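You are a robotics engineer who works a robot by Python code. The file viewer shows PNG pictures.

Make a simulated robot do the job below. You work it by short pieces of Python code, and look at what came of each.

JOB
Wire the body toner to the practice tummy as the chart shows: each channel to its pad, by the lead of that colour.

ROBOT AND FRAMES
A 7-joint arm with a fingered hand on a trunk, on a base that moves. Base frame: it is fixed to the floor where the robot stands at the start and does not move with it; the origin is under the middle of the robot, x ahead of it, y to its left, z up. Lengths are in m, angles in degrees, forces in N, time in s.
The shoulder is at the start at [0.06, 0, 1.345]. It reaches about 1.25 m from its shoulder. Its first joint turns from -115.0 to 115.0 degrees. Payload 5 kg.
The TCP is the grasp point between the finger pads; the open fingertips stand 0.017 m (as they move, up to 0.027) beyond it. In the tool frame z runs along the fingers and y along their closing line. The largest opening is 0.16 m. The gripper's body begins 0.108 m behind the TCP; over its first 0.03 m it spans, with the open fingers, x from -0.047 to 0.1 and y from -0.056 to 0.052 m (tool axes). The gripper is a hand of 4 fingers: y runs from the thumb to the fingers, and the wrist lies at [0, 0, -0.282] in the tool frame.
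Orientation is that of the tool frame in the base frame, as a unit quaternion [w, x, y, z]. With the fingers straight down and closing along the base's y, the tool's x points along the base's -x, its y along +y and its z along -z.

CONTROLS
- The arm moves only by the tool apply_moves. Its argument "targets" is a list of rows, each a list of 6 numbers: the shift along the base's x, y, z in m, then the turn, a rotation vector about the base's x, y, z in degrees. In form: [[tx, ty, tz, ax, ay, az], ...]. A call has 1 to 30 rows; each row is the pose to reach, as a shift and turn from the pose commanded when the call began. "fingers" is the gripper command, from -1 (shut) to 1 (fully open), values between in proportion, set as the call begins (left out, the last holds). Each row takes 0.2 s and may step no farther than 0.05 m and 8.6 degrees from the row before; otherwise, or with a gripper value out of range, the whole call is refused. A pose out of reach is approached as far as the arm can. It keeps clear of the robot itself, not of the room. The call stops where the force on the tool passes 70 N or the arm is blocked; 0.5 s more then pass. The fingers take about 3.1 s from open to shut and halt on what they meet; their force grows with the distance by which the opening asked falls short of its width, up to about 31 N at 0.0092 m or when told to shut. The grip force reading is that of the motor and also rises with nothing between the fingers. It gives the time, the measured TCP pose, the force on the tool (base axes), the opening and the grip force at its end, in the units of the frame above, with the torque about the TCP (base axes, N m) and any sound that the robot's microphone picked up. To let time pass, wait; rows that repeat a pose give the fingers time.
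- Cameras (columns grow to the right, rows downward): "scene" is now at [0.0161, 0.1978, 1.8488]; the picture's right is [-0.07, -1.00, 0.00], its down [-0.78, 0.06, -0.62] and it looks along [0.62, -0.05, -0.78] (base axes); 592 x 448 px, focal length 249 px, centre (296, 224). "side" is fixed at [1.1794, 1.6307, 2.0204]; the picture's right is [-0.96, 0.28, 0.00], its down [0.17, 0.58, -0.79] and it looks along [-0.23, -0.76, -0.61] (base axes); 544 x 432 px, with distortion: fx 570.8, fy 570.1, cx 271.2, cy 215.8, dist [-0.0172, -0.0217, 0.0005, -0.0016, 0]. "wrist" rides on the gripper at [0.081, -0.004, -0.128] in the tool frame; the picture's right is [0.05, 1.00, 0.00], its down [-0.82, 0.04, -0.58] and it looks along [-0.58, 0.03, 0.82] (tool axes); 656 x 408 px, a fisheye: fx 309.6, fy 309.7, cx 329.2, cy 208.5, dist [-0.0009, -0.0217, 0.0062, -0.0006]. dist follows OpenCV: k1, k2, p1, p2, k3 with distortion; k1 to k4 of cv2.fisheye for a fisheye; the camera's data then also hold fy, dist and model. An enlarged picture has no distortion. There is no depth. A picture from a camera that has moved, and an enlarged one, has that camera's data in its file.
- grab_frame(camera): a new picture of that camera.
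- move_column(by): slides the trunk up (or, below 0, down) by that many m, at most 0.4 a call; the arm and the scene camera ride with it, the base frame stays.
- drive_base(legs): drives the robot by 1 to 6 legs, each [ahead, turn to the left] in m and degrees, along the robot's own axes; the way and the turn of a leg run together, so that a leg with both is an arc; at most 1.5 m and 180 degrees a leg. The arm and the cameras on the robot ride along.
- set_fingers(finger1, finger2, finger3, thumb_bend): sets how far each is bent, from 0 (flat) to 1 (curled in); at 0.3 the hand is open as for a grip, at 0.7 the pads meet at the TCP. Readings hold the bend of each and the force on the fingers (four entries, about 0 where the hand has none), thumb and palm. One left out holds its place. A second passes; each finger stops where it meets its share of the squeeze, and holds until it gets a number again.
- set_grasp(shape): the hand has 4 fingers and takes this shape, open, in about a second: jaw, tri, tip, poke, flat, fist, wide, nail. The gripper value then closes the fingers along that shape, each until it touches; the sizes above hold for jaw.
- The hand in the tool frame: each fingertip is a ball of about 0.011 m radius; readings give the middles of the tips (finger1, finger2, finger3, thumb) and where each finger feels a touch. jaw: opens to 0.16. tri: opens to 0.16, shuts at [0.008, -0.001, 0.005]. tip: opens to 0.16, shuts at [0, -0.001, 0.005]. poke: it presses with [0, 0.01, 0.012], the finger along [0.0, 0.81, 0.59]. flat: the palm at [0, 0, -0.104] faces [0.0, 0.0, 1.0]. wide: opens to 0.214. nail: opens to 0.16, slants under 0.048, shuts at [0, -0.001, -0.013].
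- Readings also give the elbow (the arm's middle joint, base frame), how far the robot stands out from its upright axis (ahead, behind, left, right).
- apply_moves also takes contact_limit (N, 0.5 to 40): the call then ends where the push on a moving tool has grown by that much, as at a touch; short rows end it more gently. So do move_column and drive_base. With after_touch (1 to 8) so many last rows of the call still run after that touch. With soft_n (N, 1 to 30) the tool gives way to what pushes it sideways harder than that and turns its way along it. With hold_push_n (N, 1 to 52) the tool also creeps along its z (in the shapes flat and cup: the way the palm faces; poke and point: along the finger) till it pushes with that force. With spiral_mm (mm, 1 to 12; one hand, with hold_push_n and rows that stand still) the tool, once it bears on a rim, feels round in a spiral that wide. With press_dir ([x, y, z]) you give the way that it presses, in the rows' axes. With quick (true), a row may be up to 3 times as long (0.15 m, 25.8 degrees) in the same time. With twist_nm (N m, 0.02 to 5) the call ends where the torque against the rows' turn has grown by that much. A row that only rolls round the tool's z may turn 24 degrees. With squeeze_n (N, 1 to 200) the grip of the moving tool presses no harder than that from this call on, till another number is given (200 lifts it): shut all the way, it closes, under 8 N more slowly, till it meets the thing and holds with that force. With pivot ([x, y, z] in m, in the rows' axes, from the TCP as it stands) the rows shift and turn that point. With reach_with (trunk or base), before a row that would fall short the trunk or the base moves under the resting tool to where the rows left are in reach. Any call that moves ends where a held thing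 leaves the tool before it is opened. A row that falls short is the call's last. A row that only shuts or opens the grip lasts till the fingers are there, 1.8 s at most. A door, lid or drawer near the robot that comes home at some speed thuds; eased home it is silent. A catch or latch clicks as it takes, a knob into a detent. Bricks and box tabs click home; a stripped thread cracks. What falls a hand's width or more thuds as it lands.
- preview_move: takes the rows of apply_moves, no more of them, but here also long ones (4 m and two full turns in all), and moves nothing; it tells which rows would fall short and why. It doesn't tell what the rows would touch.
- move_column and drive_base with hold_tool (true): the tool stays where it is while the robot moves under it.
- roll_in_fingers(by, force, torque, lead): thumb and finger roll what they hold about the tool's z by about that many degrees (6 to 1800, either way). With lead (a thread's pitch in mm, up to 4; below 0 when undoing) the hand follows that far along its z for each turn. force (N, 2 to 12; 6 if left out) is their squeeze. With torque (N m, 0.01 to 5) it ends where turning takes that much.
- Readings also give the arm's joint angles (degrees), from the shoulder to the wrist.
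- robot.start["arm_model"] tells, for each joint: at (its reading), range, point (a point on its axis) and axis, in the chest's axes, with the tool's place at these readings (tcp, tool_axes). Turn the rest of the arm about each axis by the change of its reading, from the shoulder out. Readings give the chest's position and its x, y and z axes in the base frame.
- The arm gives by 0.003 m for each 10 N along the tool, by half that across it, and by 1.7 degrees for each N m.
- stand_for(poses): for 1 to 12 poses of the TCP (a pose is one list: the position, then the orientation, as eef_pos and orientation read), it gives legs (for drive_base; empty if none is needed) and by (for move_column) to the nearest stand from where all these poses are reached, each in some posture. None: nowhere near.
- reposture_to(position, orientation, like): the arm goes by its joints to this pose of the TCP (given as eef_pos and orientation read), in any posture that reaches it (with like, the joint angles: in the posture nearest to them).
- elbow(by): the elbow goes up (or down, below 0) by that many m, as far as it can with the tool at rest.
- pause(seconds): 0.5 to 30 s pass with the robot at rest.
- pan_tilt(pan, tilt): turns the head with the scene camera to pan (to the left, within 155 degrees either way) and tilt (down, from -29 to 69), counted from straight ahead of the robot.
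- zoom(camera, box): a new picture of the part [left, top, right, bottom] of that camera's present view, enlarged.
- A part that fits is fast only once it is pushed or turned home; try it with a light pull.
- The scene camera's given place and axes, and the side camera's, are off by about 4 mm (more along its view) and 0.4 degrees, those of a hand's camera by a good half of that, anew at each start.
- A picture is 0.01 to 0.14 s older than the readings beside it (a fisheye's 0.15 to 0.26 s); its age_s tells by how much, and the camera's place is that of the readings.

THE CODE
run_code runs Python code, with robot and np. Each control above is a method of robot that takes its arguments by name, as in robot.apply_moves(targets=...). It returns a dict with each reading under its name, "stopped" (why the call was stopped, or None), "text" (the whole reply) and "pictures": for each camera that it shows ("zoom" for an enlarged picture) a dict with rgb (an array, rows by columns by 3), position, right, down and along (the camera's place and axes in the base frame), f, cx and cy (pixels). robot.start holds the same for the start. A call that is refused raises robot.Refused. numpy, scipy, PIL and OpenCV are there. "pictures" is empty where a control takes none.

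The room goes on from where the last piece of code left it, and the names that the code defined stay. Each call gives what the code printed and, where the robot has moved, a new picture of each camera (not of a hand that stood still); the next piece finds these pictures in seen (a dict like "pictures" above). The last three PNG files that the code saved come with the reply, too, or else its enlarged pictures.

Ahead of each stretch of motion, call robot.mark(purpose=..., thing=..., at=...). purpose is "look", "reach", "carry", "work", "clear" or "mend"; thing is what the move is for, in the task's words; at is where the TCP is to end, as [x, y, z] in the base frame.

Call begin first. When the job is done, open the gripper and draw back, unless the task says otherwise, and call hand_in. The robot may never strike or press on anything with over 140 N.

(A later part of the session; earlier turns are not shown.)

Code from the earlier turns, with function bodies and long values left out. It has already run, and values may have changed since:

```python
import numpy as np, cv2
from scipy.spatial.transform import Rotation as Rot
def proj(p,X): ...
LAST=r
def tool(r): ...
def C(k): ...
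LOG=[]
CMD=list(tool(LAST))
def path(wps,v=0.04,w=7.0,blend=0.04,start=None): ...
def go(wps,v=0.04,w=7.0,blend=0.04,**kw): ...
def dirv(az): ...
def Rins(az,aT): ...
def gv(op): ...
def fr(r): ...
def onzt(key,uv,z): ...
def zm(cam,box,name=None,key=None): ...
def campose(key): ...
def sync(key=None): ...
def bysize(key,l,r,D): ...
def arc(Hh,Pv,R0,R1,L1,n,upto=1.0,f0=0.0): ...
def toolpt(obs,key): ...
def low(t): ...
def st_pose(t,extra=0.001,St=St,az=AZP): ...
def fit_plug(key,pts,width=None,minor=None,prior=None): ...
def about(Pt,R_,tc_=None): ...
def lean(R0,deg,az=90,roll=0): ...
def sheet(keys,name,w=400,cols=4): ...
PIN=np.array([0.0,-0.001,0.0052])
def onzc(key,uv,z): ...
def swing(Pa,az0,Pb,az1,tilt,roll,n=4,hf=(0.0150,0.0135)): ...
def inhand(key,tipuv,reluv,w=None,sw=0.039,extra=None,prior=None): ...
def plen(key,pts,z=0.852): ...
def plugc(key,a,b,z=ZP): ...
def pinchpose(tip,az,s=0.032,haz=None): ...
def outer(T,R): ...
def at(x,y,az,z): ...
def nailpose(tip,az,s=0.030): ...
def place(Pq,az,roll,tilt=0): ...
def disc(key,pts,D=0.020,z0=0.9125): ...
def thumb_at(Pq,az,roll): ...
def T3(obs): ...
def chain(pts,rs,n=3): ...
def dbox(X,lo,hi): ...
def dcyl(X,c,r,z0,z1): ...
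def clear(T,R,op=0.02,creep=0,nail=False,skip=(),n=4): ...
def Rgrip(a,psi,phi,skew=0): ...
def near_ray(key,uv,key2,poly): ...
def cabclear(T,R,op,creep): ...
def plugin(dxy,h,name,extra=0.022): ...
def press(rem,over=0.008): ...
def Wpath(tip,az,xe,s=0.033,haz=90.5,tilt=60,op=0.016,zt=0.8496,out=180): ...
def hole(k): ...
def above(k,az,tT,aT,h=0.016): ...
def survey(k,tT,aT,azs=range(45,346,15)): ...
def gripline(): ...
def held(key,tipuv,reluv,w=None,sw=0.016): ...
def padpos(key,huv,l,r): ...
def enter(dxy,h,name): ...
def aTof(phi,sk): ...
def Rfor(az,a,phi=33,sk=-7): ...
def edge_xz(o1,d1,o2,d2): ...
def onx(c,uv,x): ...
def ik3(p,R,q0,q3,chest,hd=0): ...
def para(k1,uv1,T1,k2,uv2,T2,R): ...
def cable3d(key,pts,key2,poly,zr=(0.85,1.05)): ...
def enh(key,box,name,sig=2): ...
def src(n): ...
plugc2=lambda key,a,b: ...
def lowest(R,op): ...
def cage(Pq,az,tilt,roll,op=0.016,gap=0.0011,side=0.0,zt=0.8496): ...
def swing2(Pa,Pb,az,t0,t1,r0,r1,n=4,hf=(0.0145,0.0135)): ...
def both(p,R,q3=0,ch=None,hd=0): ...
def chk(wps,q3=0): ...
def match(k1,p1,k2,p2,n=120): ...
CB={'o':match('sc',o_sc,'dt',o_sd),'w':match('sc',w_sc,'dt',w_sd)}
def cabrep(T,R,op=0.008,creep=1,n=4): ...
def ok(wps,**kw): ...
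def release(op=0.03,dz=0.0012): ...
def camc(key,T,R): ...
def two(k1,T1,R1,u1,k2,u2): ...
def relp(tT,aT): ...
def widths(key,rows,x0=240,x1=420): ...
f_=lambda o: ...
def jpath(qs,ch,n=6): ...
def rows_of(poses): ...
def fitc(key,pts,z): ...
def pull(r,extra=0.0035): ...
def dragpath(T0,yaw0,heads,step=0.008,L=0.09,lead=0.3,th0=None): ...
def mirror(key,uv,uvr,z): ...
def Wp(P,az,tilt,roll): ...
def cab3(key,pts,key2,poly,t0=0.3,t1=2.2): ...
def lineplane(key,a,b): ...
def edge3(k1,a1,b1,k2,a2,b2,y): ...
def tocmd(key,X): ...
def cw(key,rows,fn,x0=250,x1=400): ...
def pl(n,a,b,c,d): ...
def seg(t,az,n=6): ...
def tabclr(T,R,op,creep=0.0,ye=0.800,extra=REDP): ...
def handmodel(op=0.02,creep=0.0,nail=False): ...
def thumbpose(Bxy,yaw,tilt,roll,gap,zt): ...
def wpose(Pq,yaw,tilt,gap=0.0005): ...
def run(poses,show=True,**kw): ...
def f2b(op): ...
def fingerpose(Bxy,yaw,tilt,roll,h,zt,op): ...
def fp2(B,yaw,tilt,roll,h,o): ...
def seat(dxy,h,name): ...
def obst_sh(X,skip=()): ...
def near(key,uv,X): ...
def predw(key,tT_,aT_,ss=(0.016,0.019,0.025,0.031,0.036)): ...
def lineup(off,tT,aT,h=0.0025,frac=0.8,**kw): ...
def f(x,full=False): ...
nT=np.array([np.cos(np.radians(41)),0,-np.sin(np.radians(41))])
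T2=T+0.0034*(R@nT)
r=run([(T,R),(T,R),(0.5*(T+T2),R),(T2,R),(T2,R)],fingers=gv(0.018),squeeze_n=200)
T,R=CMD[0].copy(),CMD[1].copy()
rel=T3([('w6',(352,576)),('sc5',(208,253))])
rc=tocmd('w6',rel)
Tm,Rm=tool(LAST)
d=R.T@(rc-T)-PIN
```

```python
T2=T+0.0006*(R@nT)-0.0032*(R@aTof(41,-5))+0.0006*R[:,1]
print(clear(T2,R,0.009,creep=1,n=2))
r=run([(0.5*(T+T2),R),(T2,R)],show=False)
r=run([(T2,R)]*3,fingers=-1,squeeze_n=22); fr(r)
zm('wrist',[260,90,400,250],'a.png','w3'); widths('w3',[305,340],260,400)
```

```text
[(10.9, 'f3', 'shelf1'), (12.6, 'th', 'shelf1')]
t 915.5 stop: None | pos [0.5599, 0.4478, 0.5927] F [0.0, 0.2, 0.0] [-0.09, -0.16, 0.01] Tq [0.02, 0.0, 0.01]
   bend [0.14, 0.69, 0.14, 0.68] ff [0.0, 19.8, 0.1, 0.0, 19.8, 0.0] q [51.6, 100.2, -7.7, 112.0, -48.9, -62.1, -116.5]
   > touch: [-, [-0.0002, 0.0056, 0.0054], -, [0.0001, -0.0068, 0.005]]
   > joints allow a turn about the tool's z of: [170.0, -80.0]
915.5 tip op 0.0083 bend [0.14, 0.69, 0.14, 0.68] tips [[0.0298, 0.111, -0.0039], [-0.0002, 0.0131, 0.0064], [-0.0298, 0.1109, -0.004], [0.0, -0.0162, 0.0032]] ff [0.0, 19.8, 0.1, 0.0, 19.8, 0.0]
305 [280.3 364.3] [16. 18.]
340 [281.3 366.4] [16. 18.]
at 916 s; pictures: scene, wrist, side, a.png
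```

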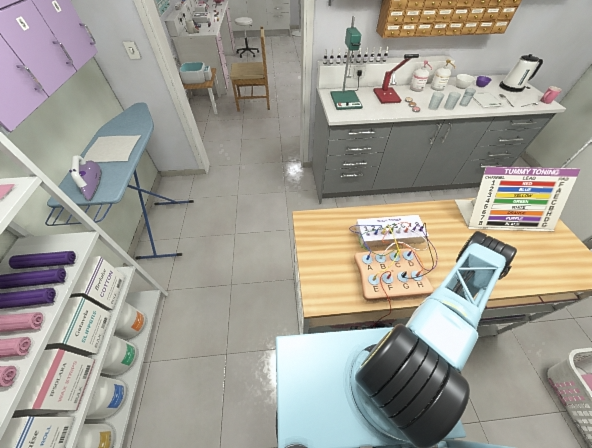

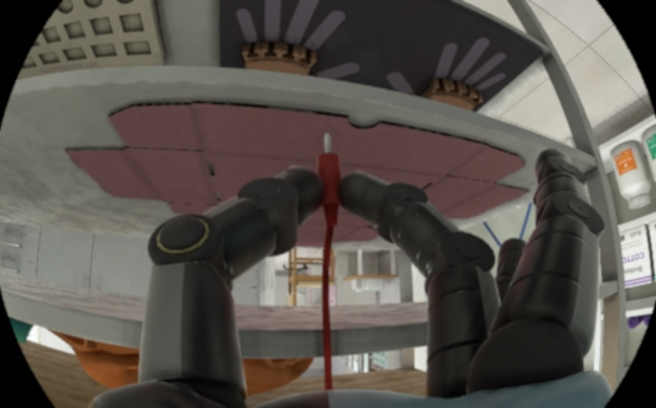

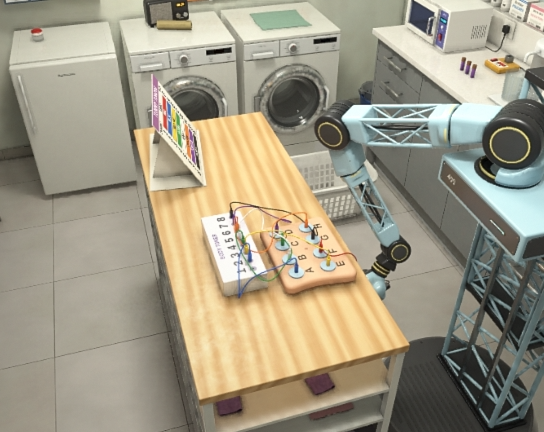

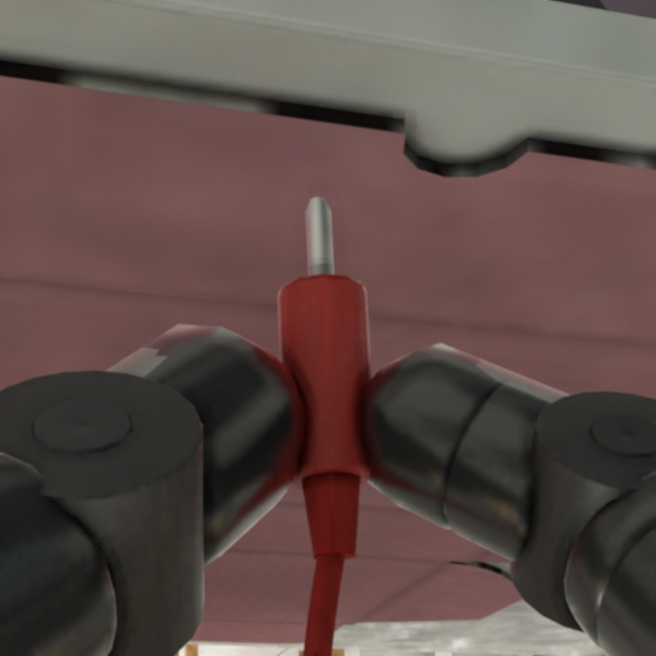

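```python
tT,aT=held('w3',(318,197),(335,555),w=85.5,sw=0.017)
T,R=CMD[0].copy(),CMD[1].copy(); ch=LAST['chest position']
# cables near socket 1, from the fixed cameras
zm('side',[205,195,365,305],None,'sd1'); zm('scene',[345,205,445,305],None,'sc1')
Bl=cab3('sd1',[(305,246),(270,262),(225,281),(180,298),(150,320),(128,352),(117,378),(115,330),(115,270),(119,220),(132,197)],'sc1',np.array([(187,213),(176,192),(160,165),(143,129),(120,122),(100,115),(92,105),(100,94),(130,91),(170,92),(210,94),(236,97)],float),1.0,2.2)
CB['b']=np.concatenate([np.linspace(Bl[i],Bl[i+1],10) for i in range(len(Bl)-1)]); CB.pop('r',None)
for az_ in (95,102,108,115,125):
    p,R_=above(1,az_,tT,aT,-0.014); print(az_,clear(p,R_,0.008,creep=1,n=4),cabrep(p,R_,n=3))
AZ=106
wps=[(T+[-0.05,-0.012,0.045],R),(np.array([0.488,0.405,0.76]),Rins(193,aT)),(np.array([0.49,0.37,0.92]),Rins(203,aT)),(np.array([0.55,0.355,1.11]),Rins(210,aT)),(np.array([0.70,0.39,1.235]),Rins(202,aT)),(np.array([0.855,0.445,1.19]),Rins(165,aT)),(np.array([0.885,0.47,1.08]),Rins(122,aT)),above(1,AZ,tT,aT,0.06),above(1,AZ,tT,aT,0.028)]
ps=path(wps,v=0.03,blend=0.035); print(len(ps))
for i,(p,R_) in enumerate(ps):
    if i%2==0: print(i,np.round(p,2),'d %.3f'%np.linalg.norm(p-0.282*R_[:,2]-np.array(ch)-[0.06,0,0]),'cab %.2f'%np.linalg.norm(p+[0,0,0.015]-[0.67,0.434,0.9325]),clear(p,R_,0.008,creep=1,n=1),[q for q in both(p,R_,0) if q[5]<=0])
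ok(wps,v=0.03,blend=0.035)
```

```text
tip [ 0.0206 -0.0031  0.0299] phi 41.2 skew -4.5 s 32.1 res [0.6 2.1] G [-0.     -0.0006  0.0054]
(305, 246) [0.771  0.491  0.9448] e 0.0
(270, 262) [0.8016 0.4915 0.9353] e 0.1
(225, 281) [0.8596 0.5553 0.9856] e 0.1
(180, 298) [0.8836 0.5064 0.9299] e 0.1
(150, 320) [0.9178 0.5414 0.9467] e 0.1
(128, 352) [0.9359 0.5372 0.9123] e 0.0
(117, 378) [0.9252 0.4397 0.7844] e 0.1
(115, 330) [0.9407 0.5139 0.9166] e 0.2
(115, 270) [0.9262 0.4577 0.9294] e 0.0
(119, 220) [0.9097 0.4071 0.9383] e 0.1
(132, 197) [0.8972 0.4055 0.9596] e 5.2
95 [(-2.4, 'f1', 'toner'), (1.4, 'th', 'toner'), (6.5, 'f2', 'toner'), (19.3, 'th', 'plug2')] [(-1, 'f2', 'g'), (5, 'th', 'b'), (6, 'palm', 'b')]
102 [(1.4, 'th', 'toner'), (6.5, 'f2', 'toner'), (7.4, 'f1', 'toner'), (16.6, 'th', 'plug2')] [(-1, 'f2', 'g'), (5, 'palm', 'b'), (10, 'th', 'b')]
108 [(1.4, 'th', 'toner'), (6.5, 'f2', 'toner'), (14.4, 'th', 'plug2'), (15.8, 'f1', 'toner')] [(-1, 'f2', 'g'), (9, 'f1', 'b'), (9, 'palm', 'b')]
115 [(1.4, 'th', 'toner'), (6.5, 'f2', 'toner'), (12.1, 'th', 'plug2'), (25.0, 'f1', 'toner')] [(-1, 'f2', 'g'), (3, 'f1', 'b'), (10, 'palm', 'b')]
125 [(1.4, 'th', 'toner'), (6.5, 'f2', 'toner'), (9.4, 'th', 'plug2'), (30.1, 'f2', 'plug2')] [(-1, 'f1', 'b'), (-1, 'f2', 'g'), (11, 'f2', 'b')]
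43
0 [0.55 0.45 0.6 ] d 0.600 cab 0.34 [(14.2, 'f3', 'shelf1')] [[67, 99, 0, 113, -52, -51, -129]]
2 [0.52 0.44 0.64] d 0.568 cab 0.32 [(31.1, 'f3', 'shelf1')] [[75, 95, 0, 118, -56, -48, -133]]
4 [0.5  0.42 0.69] d 0.536 cab 0.28 [(44.6, 'th', 'shelf1')] [[80, 88, 0, 123, -62, -45, -131]]
6 [0.49 0.41 0.75] d 0.508 cab 0.25 [(73.1, 'th', 'table')] [[82, 81, 0, 127, -71, -42, -127]]
8 [0.49 0.4  0.8 ] d 0.483 cab 0.22 [(54.3, 'th', 'table')] [[83, 74, 0, 130, -79, -40, -120]]
10 [0.49 0.38 0.86] d 0.463 cab 0.20 [(46.4, 'th', 'table')] [[82, 65, 0, 133, -89, -38, -112]]
12 [0.49 0.37 0.92] d 0.450 cab 0.19 [(70.4, 'th', 'table')] [[82, 57, 0, 135, -99, -38, -101]]
14 [0.51 0.37 0.97] d 0.438 cab 0.19 [(102.4, 'th', 'tummy')] [[79, 49, 0, 136, -107, -39, -91]]
16 [0.52 0.36 1.03] d 0.434 cab 0.20 [(134.8, 'th', 'tummy')] [[77, 41, 0, 137, -114, -42, -81]]
18 [0.54 0.36 1.09] d 0.437 cab 0.22 [(163.9, 'th', 'plugG')] [[74, 34, 0, 137, -121, -46, -71]]
20 [0.58 0.36 1.13] d 0.439 cab 0.24 [(185.1, 'th', 'plugG')] [[70, 28, 0, 136, -122, -48, -63]]
22 [0.62 0.37 1.17] d 0.440 cab 0.26 [(208.4, 'th', 'plugG')] [[64, 23, 0, 136, -119, -48, -56]]
24 [0.66 0.38 1.21] d 0.448 cab 0.29 [(243.2, 'th', 'plugG')] [[59, 19, 0, 135, -118, -48, -47]]
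26 [0.71 0.39 1.23] d 0.450 cab 0.32 [(258.4, 'f1', 'plugE')] [[53, 16, 0, 135, -112, -45, -41]]
28 [0.76 0.41 1.22] d 0.434 cab 0.31 [(249.4, 'f1', 'plugA')] [[44, 16, 0, 137, -94, -35, -41]]
30 [0.82 0.43 1.2 ] d 0.430 cab 0.32 [(229.7, 'th', 'plug2')] [[34, 18, 0, 137, -67, -26, -48]]
32 [0.86 0.45 1.18] d 0.435 cab 0.32 [(201.2, 'th', 'plug2')] [[25, 22, 0, 137, -28, -21, -68]]
34 [0.87 0.46 1.14] d 0.438 cab 0.30 [(166.8, 'th', 'plug2')] [[17, 26, 0, 136, 10, -24, -88]]
36 [0.88 0.46 1.11] d 0.460 cab 0.28 [(132.0, 'th', 'plug2')] [[10, 32, 0, 133, 38, -29, -97]]
38 [0.88 0.47 1.07] d 0.497 cab 0.26 [(92.4, 'th', 'plug2')] [[5, 38, 0, 128, 59, -33, -100]]
40 [0.89 0.47 1.01] d 0.538 cab 0.24 [(41.5, 'th', 'plug2')] [[3, 46, 0, 123, 72, -37, -99]]
42 [0.89 0.47 0.98] d 0.555 cab 0.23 [(16.8, 'th', 'plug2')] [[2, 51, 0, 120, 73, -38, -96]]
every row is in reach
at 916 s; pictures: scene, wrist, side, 1427_zoom.png, 1428_zoom.png
```

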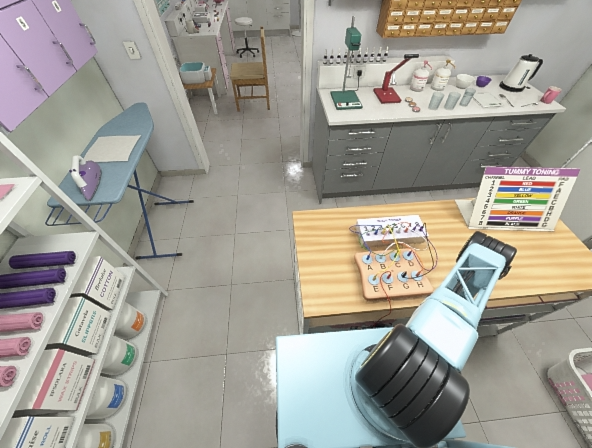

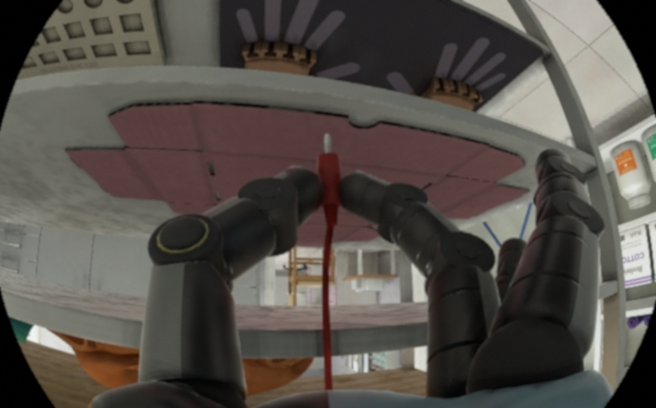

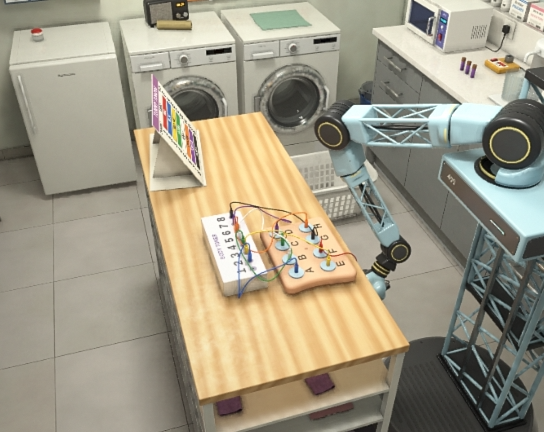

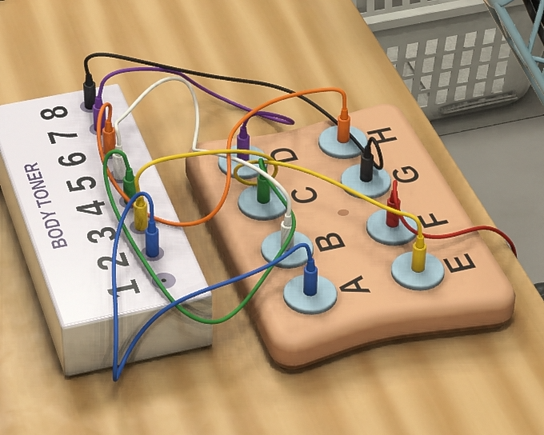

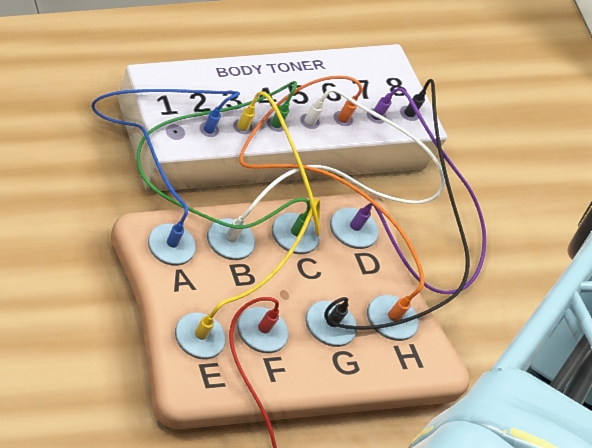

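```python
robot.mark(purpose='carry',thing='red plug to socket 1',at=[float(x) for x in wps[-1][0]])
r=run(ps[:29],squeeze_n=24); fr(r)
zm('side',[230,130,380,300],'b.png','sd1')
```

```text
t 921.8 stop: None | pos [0.7606, 0.4144, 1.2161] F [-0.9, 0.5, -0.6]  Tq [0.0, 0.0, 0.01]
   bend [0.27, 0.69, 0.27, 0.68] ff [0.1, 21.5, 0.1, 0.0, 21.4, 0.1] q [10.8, 20.2, -36.4, 137.1, -90.3, -46.7, -41.5]
   > touch: [-, [0.0, 0.0053, 0.0052], -, [-0.0003, -0.0054, 0.004]]
   > joints allow a turn about the tool's z of: [210.0, -130.0]
921.8 tip op 0.0084 bend [0.27, 0.69, 0.27, 0.68] tips [[0.0305, 0.0941, 0.0038], [-0.0002, 0.0131, 0.0064], [-0.0301, 0.0945, 0.0051], [-0.0007, -0.0153, 0.0023]] ff [0.1, 21.5, 0.1, 0.0, 21.4, 0.1]
at 922 s; pictures: scene, wrist, side, b.png
```

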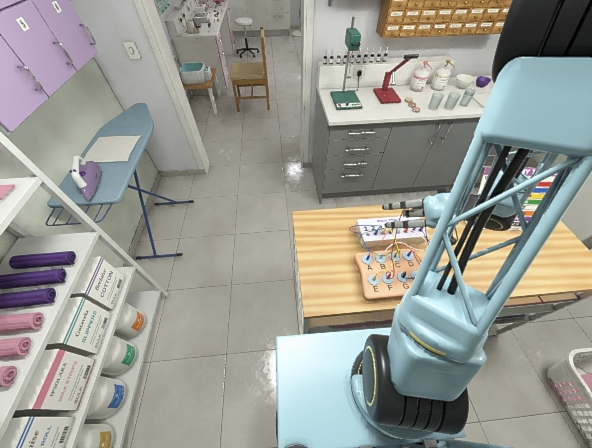

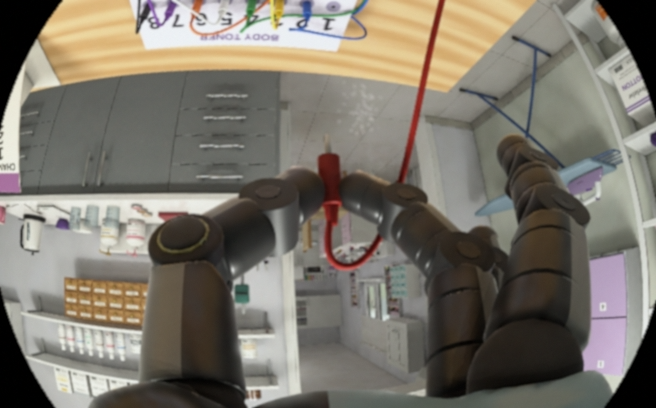

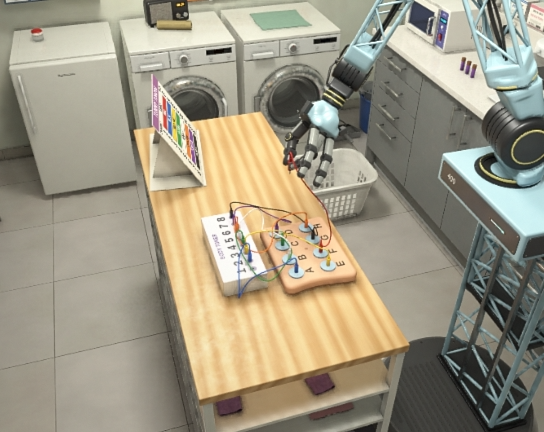

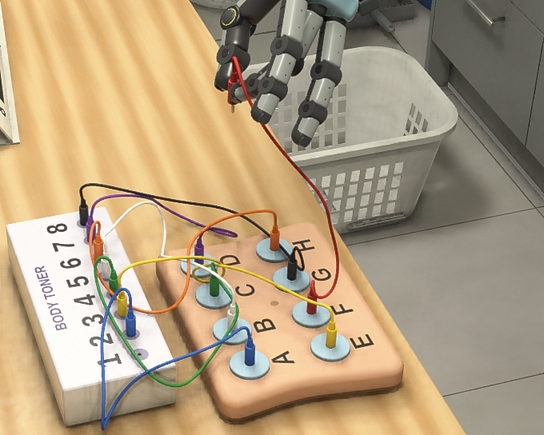

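```python
def lean(az_,phi_,roll_):
    R_=Rins(az_,aTof(phi_,-4.5)); R2=Rot.from_rotvec(dirv(az_)*np.radians(roll_)).as_matrix()@R_
    if R2[2,1]<R_[2,1]: R2=Rot.from_rotvec(-dirv(az_)*np.radians(roll_)).as_matrix()@R_
    return R2
wps=[(np.array([0.85,0.46,1.195]),lean(158,41,6)),(np.array([0.875,0.515,1.17]),lean(106,22,22)),(np.array([0.885,0.485,1.07]),lean(AZ,36,6)),above(1,AZ,tT,aT,0.06),above(1,AZ,tT,aT,0.028)]
ps=path(wps,v=0.028,blend=0.02); print(len(ps))
for i,(p,R_) in enumerate(ps):
    print(i,np.round(p,2),'cab %.2f'%np.linalg.norm(p+[0,0,0.015]-[0.67,0.434,0.9325]),np.round(-R_@aT,2),[q for q in both(p,R_,-15) if q[5]<=0])
k=[i for i,(p,_) in enumerate(ps) if p[2]<1.10][0]+1
if ok(wps,v=0.028,blend=0.02):
    r=run(ps[:k],squeeze_n=24); fr(r)
    zm('side',[205,170,355,300],'b.png','sd1')
```

```text
21
0 [0.77 0.42 1.21] cab 0.31 [-0.   -0.01  1.  ] [[29, 17, -15, 137, -88, -38, -41]]
1 [0.79 0.43 1.21] cab 0.32 [-0.01 -0.03  1.  ] [[25, 18, -15, 138, -80, -35, -41]]
2 [0.81 0.44 1.21] cab 0.32 [-0.01 -0.05  1.  ] [[21, 18, -15, 139, -69, -31, -42]]
3 [0.83 0.45 1.2 ] cab 0.32 [-0.02 -0.07  1.  ] [[16, 19, -15, 139, -56, -28, -43]]
4 [0.85 0.46 1.2 ] cab 0.33 [-0.03 -0.1   0.99] [[12, 20, -15, 138, -44, -26, -45]]
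5 [0.85 0.47 1.19] cab 0.33 [-0.04 -0.14  0.99] [[9, 20, -15, 138, -36, -23, -44]]
6 [0.86 0.47 1.19] cab 0.33 [-0.06 -0.19  0.98] [[7, 20, -15, 138, -29, -21, -42]]
7 [0.86 0.48 1.19] cab 0.33 [-0.08 -0.24  0.97] [[5, 21, -15, 137, -22, -19, -41]]
8 [0.86 0.49 1.18] cab 0.33 [-0.1  -0.28  0.95] [[3, 21, -15, 137, -14, -17, -39]]
9 [0.87 0.49 1.18] cab 0.33 [-0.13 -0.32  0.94] [[1, 21, -15, 136, -6, -15, -39]]
10 [0.87 0.5  1.18] cab 0.33 [-0.16 -0.35  0.92] [[-1, 22, -15, 135, 3, -13, -40]]
11 [0.87 0.51 1.17] cab 0.33 [-0.2  -0.38  0.9 ] [[-3, 22, -15, 134, 13, -11, -42]]
12 [0.88 0.51 1.16] cab 0.33 [-0.22 -0.38  0.9 ] [[-4, 24, -15, 133, 30, -10, -53]]
13 [0.88 0.51 1.14] cab 0.31 [-0.19 -0.33  0.93] [[-6, 27, -15, 131, 49, -12, -70]]
14 [0.88 0.5  1.12] cab 0.30 [-0.15 -0.25  0.96] [[-7, 31, -15, 129, 62, -15, -83]]
15 [0.88 0.49 1.09] cab 0.28 [-0.1  -0.17  0.98] [[-9, 36, -15, 127, 71, -19, -91]]
16 [0.88 0.48 1.06] cab 0.26 [-0.06 -0.1   0.99] [[-10, 40, -15, 125, 75, -22, -95]]
17 [0.89 0.48 1.04] cab 0.25 [-0.03 -0.05  1.  ] [[-10, 44, -15, 123, 76, -25, -95]]
18 [0.89 0.47 1.01] cab 0.24 [-0.01 -0.01  1.  ] [[-11, 48, -15, 121, 76, -27, -95]]
19 [0.89 0.47 0.99] cab 0.23 [ 0. -0.  1.] [[-11, 51, -15, 120, 75, -27, -92]]
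20 [0.89 0.47 0.98] cab 0.23 [ 0. -0.  1.] [[-11, 52, -15, 120, 74, -27, -91]]
every row is in reach
t 925.6 stop: None | pos [0.8812, 0.4922, 1.0898] F [-0.6, -0.2, -0.5]  Tq [0.01, -0.01, -0.02]
   bend [0.27, 0.69, 0.27, 0.68] ff [0.0, 20.9, 0.0, 0.1, 21.1, 0.0] q [-33.3, 44.5, -43.7, 127.5, 0.4, -5.5, -11.6]
   > touch: [-, [-0.0009, 0.0046, 0.0059], -, [0.0001, -0.0064, 0.0048]]
   > joints allow a turn about the tool's z of: [270.0, -260.0]
925.6 tip op 0.0084 bend [0.27, 0.69, 0.27, 0.68] tips [[0.0305, 0.0941, 0.0038], [-0.0002, 0.0131, 0.0064], [-0.0301, 0.0945, 0.0051], [-0.0007, -0.0153, 0.0023]] ff [0.0, 20.9, 0.0, 0.1, 21.1, 0.0]
at 926 s; pictures: scene, wrist, side, b.png
```

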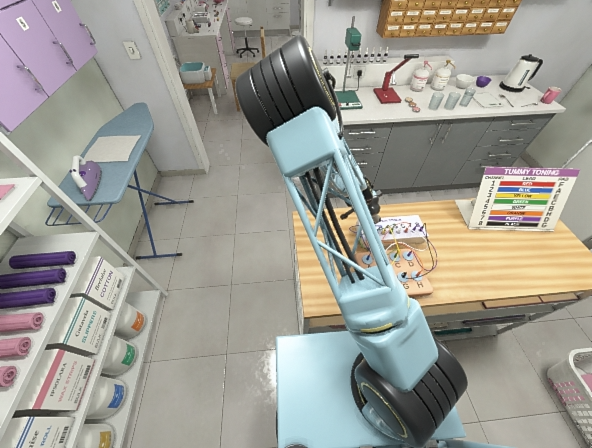

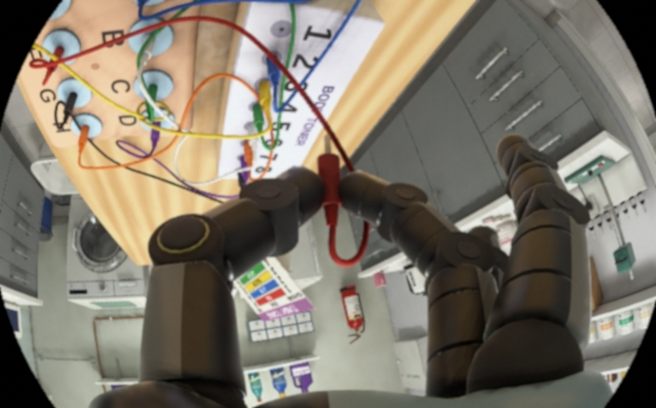

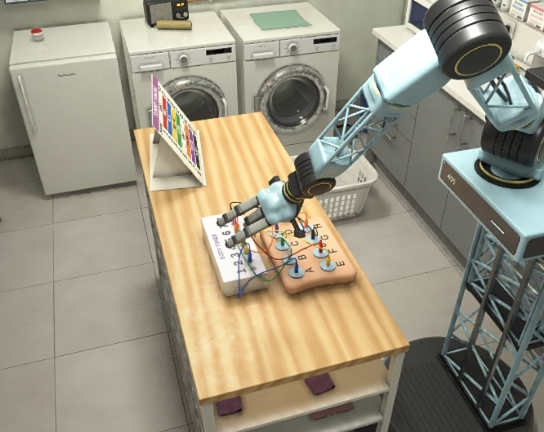

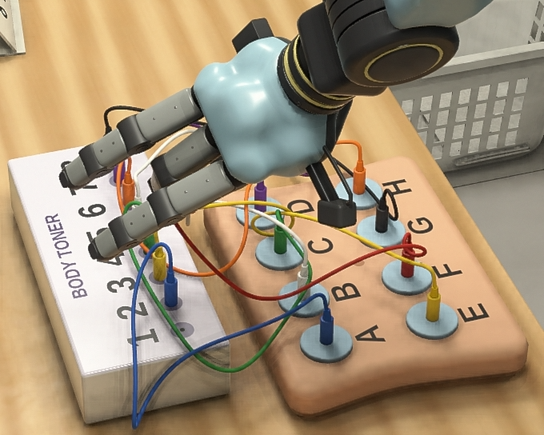

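```python
zm('wrist',[200,0,420,280],'a.png','w1'); zm('side',[235,225,325,290],'b.png','sd1'); zm('scene',[360,205,410,285],'c.png','sc1'); print(LAST['elbow'])
```

```text
[0.6043, 0.8334, 1.6907]
at 926 s; pictures: a.png, b.png, c.png
```

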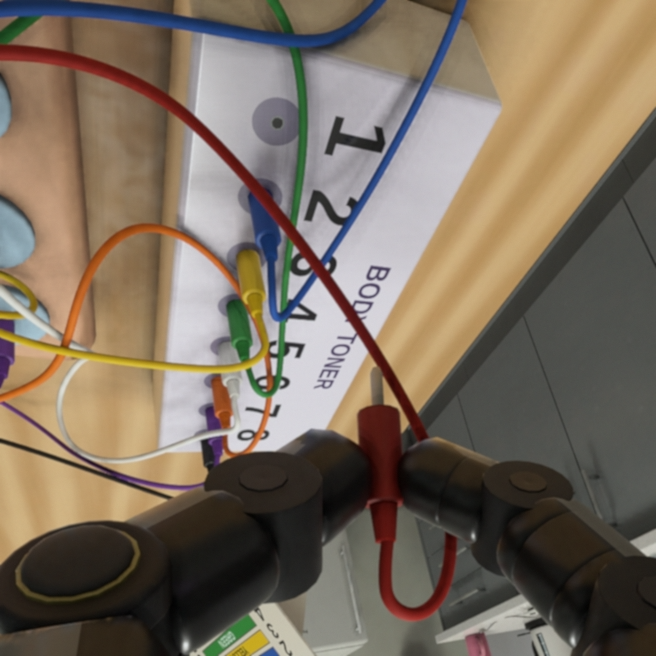

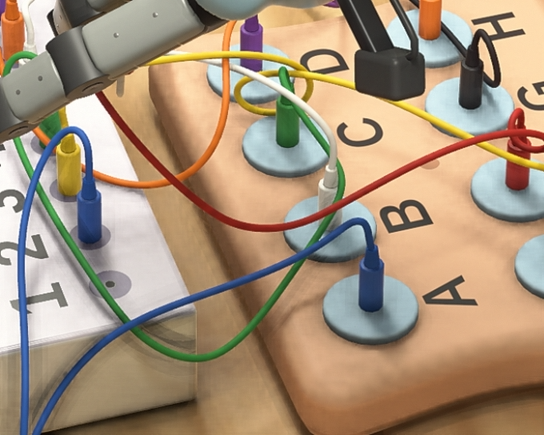

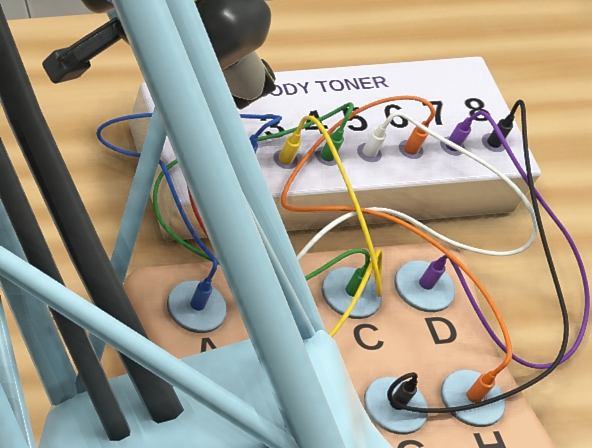

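```python
T,R=CMD[0].copy(),CMD[1].copy(); print('tip',T+R@tT,'rel',T+R@(tT-0.05*aT))
Rd=cab3('w1',[(400,395),(370,345),(320,270),(260,192),(190,120),(110,72),(20,52)],'sd1',np.array([(85,65),(103,95),(130,135),(165,178),(205,210),(250,227),(300,224),(350,197),(400,168),(450,143),(500,132)],float),0.12,0.5)
t3=T3([('w1',(376,368)),('sd1',(121,93))])
Gd=cab3('w1',[(278,8),(297,60),(303,120),(301,170),(294,220)],'sd1',np.array([(20,150),(45,205),(75,255),(110,305),(150,343),(190,358)],float),0.15,0.5)
zm('wrist',[300,90,380,190],'a.png','w2')
```

```text
tip [0.8881 0.493  1.0531] rel [0.8829 0.4844 1.1021]
(400, 395) [0.8965 0.4902 1.0576] e 0.1
(370, 345) [0.8894 0.4925 1.0422] e 0.3
(320, 270) [0.8774 0.4955 1.0188] e 0.2
(260, 192) [0.8621 0.4991 0.9956] e 0.3
(190, 120) [0.8437 0.5044 0.979 ] e 0.1
(110, 72) [0.8239 0.5058 0.969 ] e 0.3
(20, 52) [0.8025 0.5008 0.9619] e 0.1
[0.887  0.4963 1.0542] [0.0009 0.0009]
(278, 8) [0.8793 0.5039 0.9106] e 0.0
(297, 60) [0.8877 0.4934 0.9177] e 0.0
(303, 120) [0.8944 0.4748 0.9211] e 0.3
(301, 170) [0.8988 0.4548 0.9227] e 0.2
(294, 220) [0.9022 0.4296 0.9229] e 0.2
at 926 s; pictures: a.png
```

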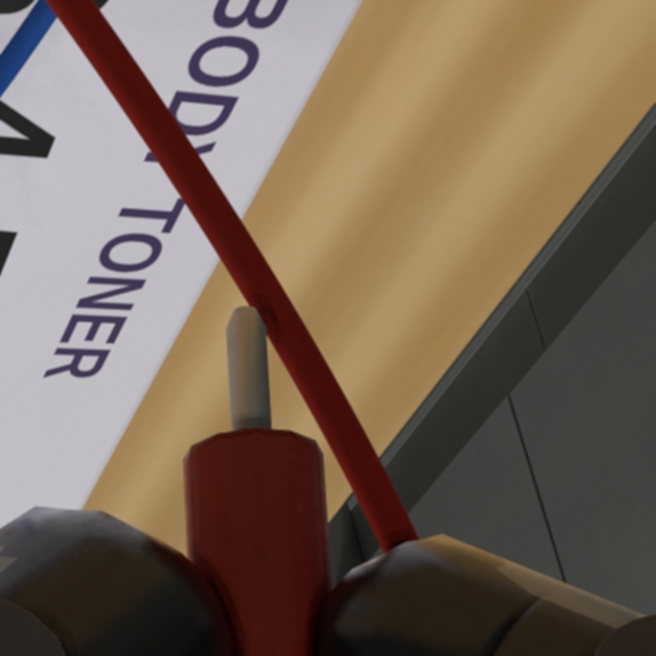

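```python
pa,Ra=above(1,AZ,tT,aT,0.095)
wps=[(pa+[0.002,-0.006,0],Ra),above(1,AZ,tT,aT,0.035)]
if ok(wps,v=0.02,blend=0.02):
    r=go(wps,v=0.02,blend=0.02,squeeze_n=24); fr(r); print(r['elbow'])
    zm('wrist',[230,20,430,250],'a.png','w1'); zm('side',[220,235,300,300],'b.png','sd1')
```

```text
every row is in reach
t 927.8 stop: None | pos [0.8849, 0.4686, 0.9832] F [0.4, 0.0, 0.1]  Tq [0.0, -0.01, 0.02]
   bend [0.27, 0.69, 0.27, 0.68] ff [0.1, 20.9, 0.1, 0.0, 20.8, 0.1] q [-37.1, 64.5, -45.7, 120.6, 5.3, -4.8, -8.0]
   > touch: [-, [-0.001, 0.0049, 0.0049], -, [-0.0003, -0.0063, 0.005]]
   > joints allow a turn about the tool's z of: [270.0, -260.0]
927.8 tip op 0.0084 bend [0.27, 0.69, 0.27, 0.68] tips [[0.0305, 0.0941, 0.0038], [-0.0002, 0.0131, 0.0064], [-0.0301, 0.0945, 0.0051], [-0.0007, -0.0153, 0.0023]] ff [0.1, 20.9, 0.1, 0.0, 20.8, 0.1]
[0.6661, 0.9103, 1.5448]
at 928 s; pictures: scene, wrist, side, a.png, b.png
```

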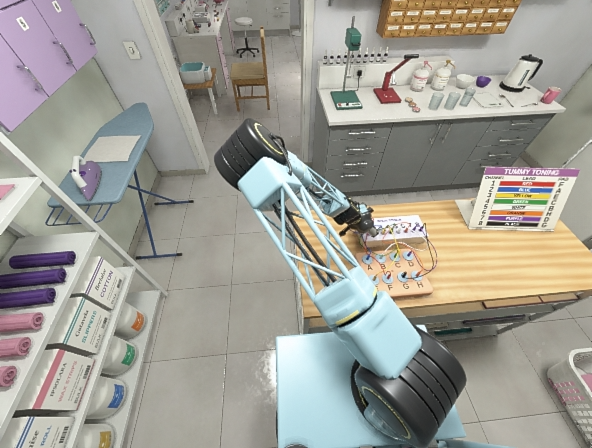

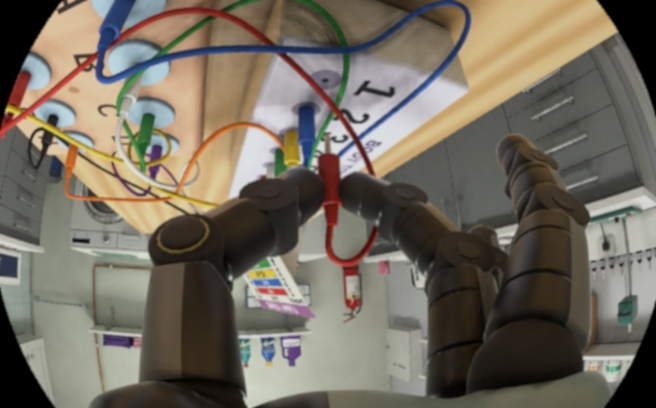

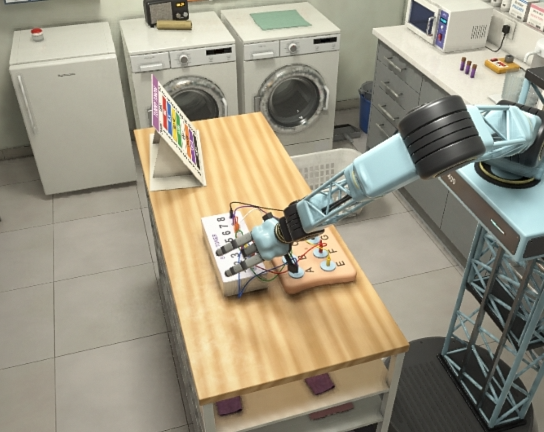

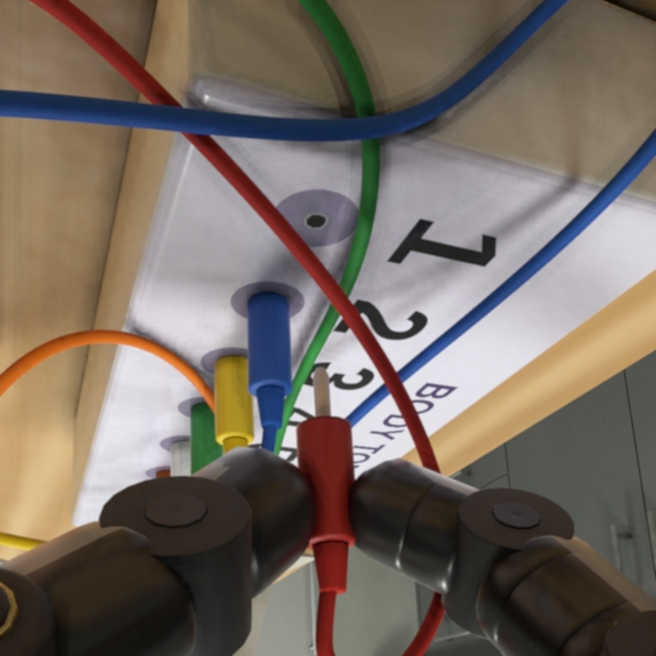

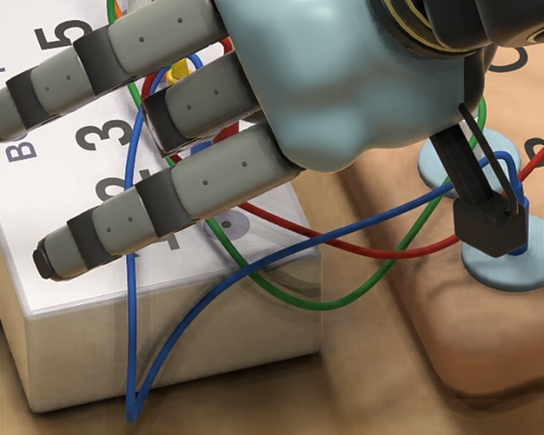

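```python
T,R=CMD[0].copy(),CMD[1].copy(); print('tip',T+R@tT)
zm('side',[238,250,278,286],'b.png','sd2'); zm('wrist',[270,40,390,180],'a.png','w2'); zm('scene',[352,215,392,255],'c.png','sc1')
```

```text
tip [0.8867 0.4646 0.9482]
at 928 s; pictures: b.png, a.png, c.png
```

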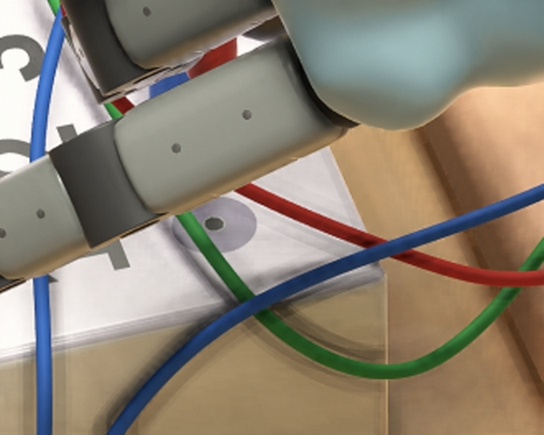

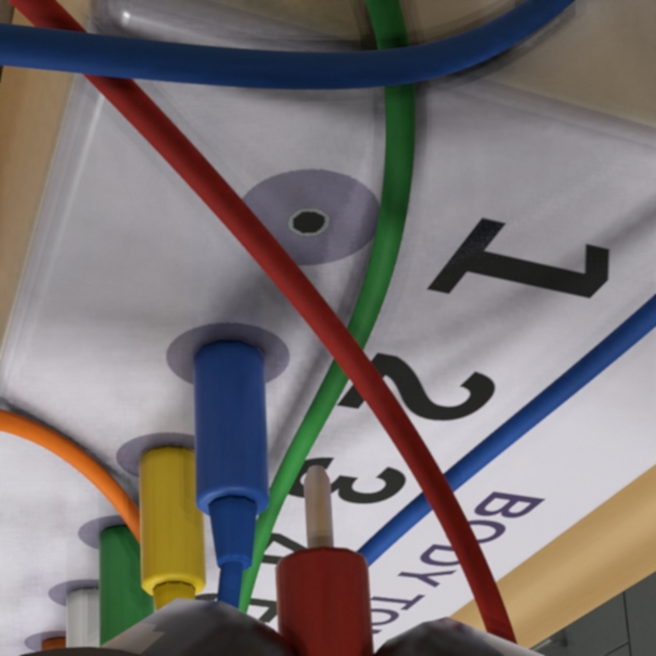

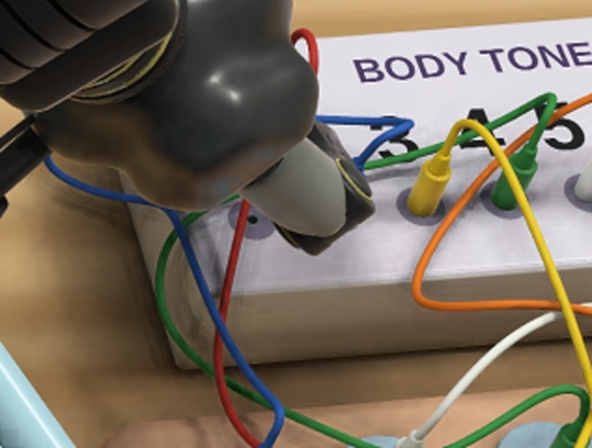

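```python
h3=T3([('w2',(309,222)),('sc1',(253,219))]); h4=T3([('w2',(309,222)),('sd2',(215,224))])
Rd=cab3('w2',[(130,98),(180,155),(230,212),(275,263),(320,318),(365,380)],'sc1',np.array([(218,330),(222,295),(230,262),(239,230),(247,200),(258,168),(270,140)],float),0.12,0.3)
print(np.round((Rd-h3)*1e3))
Rs=cab3('w2',[(130,98),(180,155),(230,212)],'sd2',np.array([(400,254),(350,235),(300,215),(245,190),(200,165)],float),0.12,0.3); print(np.round((Rs-h4)*1e3))
Hc,e=disc('w2',[(312,169),(372,190),(368,240),(325,264),(255,188),(280,175)]); print(Hc,e)
for zz in (Hc[2],0.9132,0.9145): print(zz,T+R@tT-onzc('w2',(309,222),zz))
print(tocmd('w2',h3),tocmd('w2',h4))
```

```text
[0.8894 0.4616 0.908 ] [0.001 0.001]
[0.8864 0.4655 0.9122] [0.0013 0.0013]
(130, 98) [0.8574 0.4828 0.9137] e 0.3
(180, 155) [0.8642 0.4799 0.9172] e 0.2
(230, 212) [0.8716 0.4763 0.9207] e 0.3
(275, 263) [0.8786 0.473  0.924 ] e 0.1
(320, 318) [0.886  0.4697 0.9283] e 0.2
(365, 380) [0.8943 0.4651 0.9332] e 0.2
[[-32.  21.   6.]
 [-25.  18.   9.]
 [-18.  15.  13.]
 [-11.  11.  16.]
 [ -3.   8.  20.]
 [  5.   4.  25.]]
(130, 98) [0.8547 0.4933 0.9233] e 0.1
(180, 155) [0.8613 0.4892 0.9253] e 0.1
(230, 212) [0.8683 0.4856 0.9282] e 0.1
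[[-32.  28.  11.]
 [-25.  24.  13.]
 [-18.  20.  16.]]
[0.8875 0.464  0.9107] [ 0.07  0.18 -0.33  0.21 -0.07 -0.09]
0.9106769644342381 [-0.001   0.0011  0.0375]
0.9132 [ 0.0004 -0.002   0.035 ]
0.9145 [ 0.001  -0.0036  0.0337]
[0.8894 0.461  0.9092] [0.8865 0.4649 0.9134]
at 928 s; pictures: none, as the robot has not moved
```

```python
T,R=CMD[0].copy(),CMD[1].copy()
Tn=T+[-0.0004,0.0012,-0.031]
r=go([(T+[0,-0.002,-0.016],R),(Tn,R)],v=0.007,w=2,blend=0.003,squeeze_n=24,contact_limit=4); fr(r)
zm('wrist',[295,100,360,165],'a.png','w2'); zm('wrist',[240,60,430,230],'c.png','w1'); zm('side',[238,250,278,286],'b.png','sd2')
```

```text
t 929.7 stop: None | pos [0.8853, 0.4692, 0.9531] F [-0.1, -0.4, 0.0]  Tq [-0.01, -0.01, -0.02]
   bend [0.27, 0.69, 0.27, 0.68] ff [0.0, 21.0, 0.1, 0.1, 20.9, 0.0] q [-36.5, 67.8, -44.2, 119.2, 6.5, -6.2, -6.9]
   > touch: [-, [-0.001, 0.0043, 0.0047], -, [0.0011, -0.0057, 0.0045]]
   > joints allow a turn about the tool's z of: [270.0, -250.0]
929.7 tip op 0.0084 bend [0.27, 0.69, 0.27, 0.68] tips [[0.0305, 0.0941, 0.0038], [-0.0002, 0.0131, 0.0064], [-0.0301, 0.0945, 0.0051], [-0.0007, -0.0153, 0.0023]] ff [0.0, 21.0, 0.1, 0.1, 20.9, 0.0]
at 930 s; pictures: scene, wrist, side, a.png, c.png, b.png
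```

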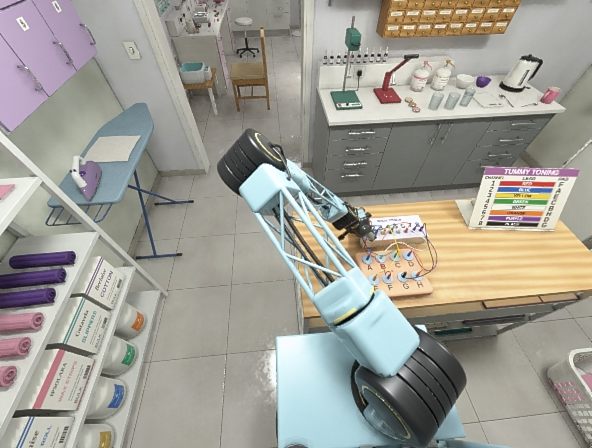

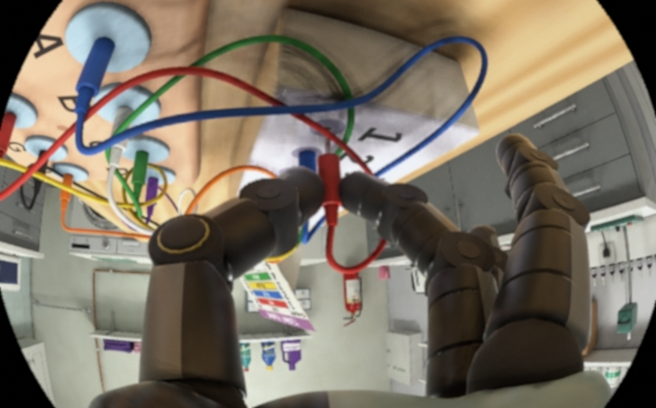

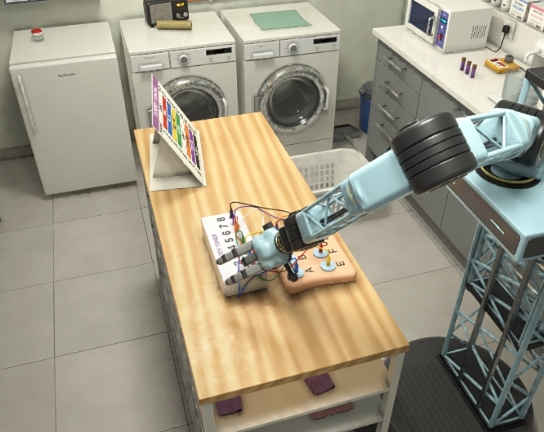

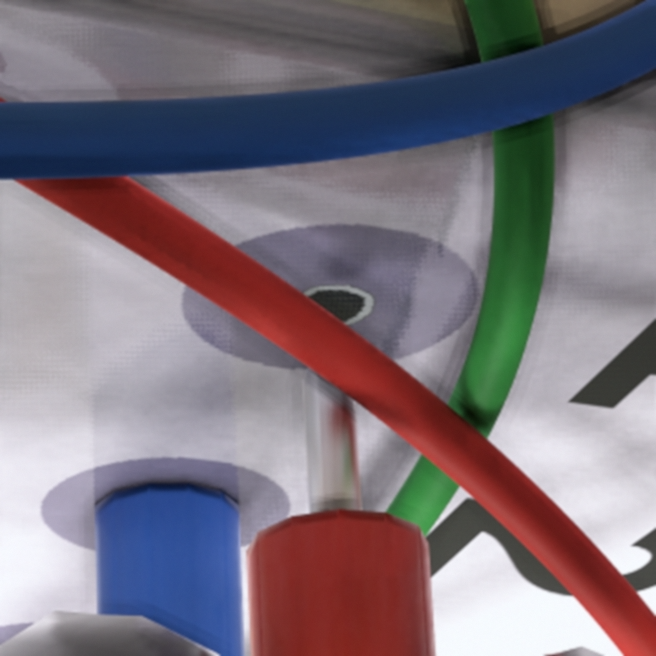

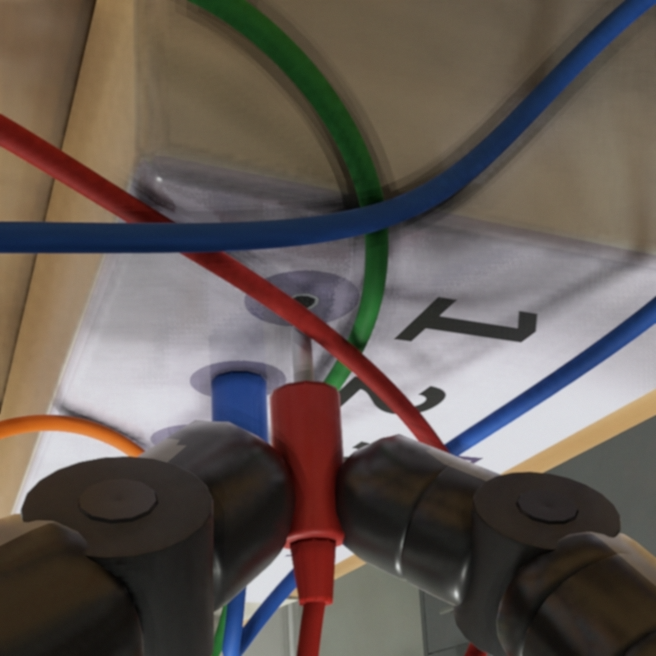

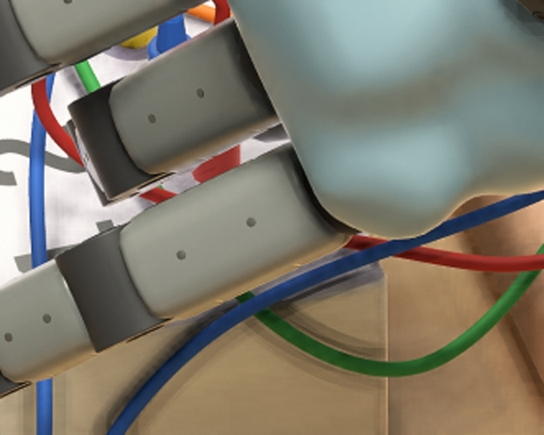

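```python
zm('scene',[356,220,386,250],'c.png','sc1'); zm('side',[240,255,272,283],'b.png','sd2')
T,R=CMD[0].copy(),CMD[1].copy()
Hc,e=disc('w2',[(335,224),(420,233),(476,285),(440,338),(245,358),(185,305),(260,236)]); print(Hc,e)
H=onzc('w2',(335,305),Hc[2]); print('hole',H,'tip',T+R@tT-H)
for z in (0.006,0.008,0.010,0.012,0.014): print(z,[np.round((onzc('w2',uv,H[2]+z)-H)[:2]*1e3,1).tolist() for uv in ((150,222),(250,285),(330,342),(400,395),(470,455))])
for uv in ((524,200),(510,300),(480,400)): print('green',[np.round((onzc('w2',uv,H[2]+z)-H)[:2]*1e3,1).tolist() for z in (0.004,0.007)])
```

```text
[0.8872 0.4644 0.9127] [-0.07  0.21 -0.04 -0.1   0.11 -0.03 -0.09]
hole [0.8878 0.4638 0.9127] tip [-0.0015  0.002   0.0045]
0.006 [[-18.7, 16.4], [-10.5, 11.1], [-2.9, 5.6], [4.6, -0.1], [13.4, -7.5]]
0.008 [[-19.8, 19.6], [-11.8, 14.5], [-4.4, 9.1], [2.9, 3.6], [11.4, -3.6]]
0.01 [[-20.9, 22.9], [-13.1, 17.9], [-5.9, 12.7], [1.2, 7.3], [9.5, 0.3]]
0.012 [[-22.0, 26.2], [-14.5, 21.3], [-7.5, 16.3], [-0.6, 11.0], [7.5, 4.2]]
0.014 [[-23.1, 29.5], [-15.8, 24.7], [-9.0, 19.8], [-2.3, 14.7], [5.6, 8.1]]
green [[3.1, 22.4], [0.7, 26.9]]
green [[7.8, 10.9], [5.1, 15.9]]
green [[12.1, -2.9], [9.3, 2.6]]
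at 930 s; pictures: c.png, b.png
```

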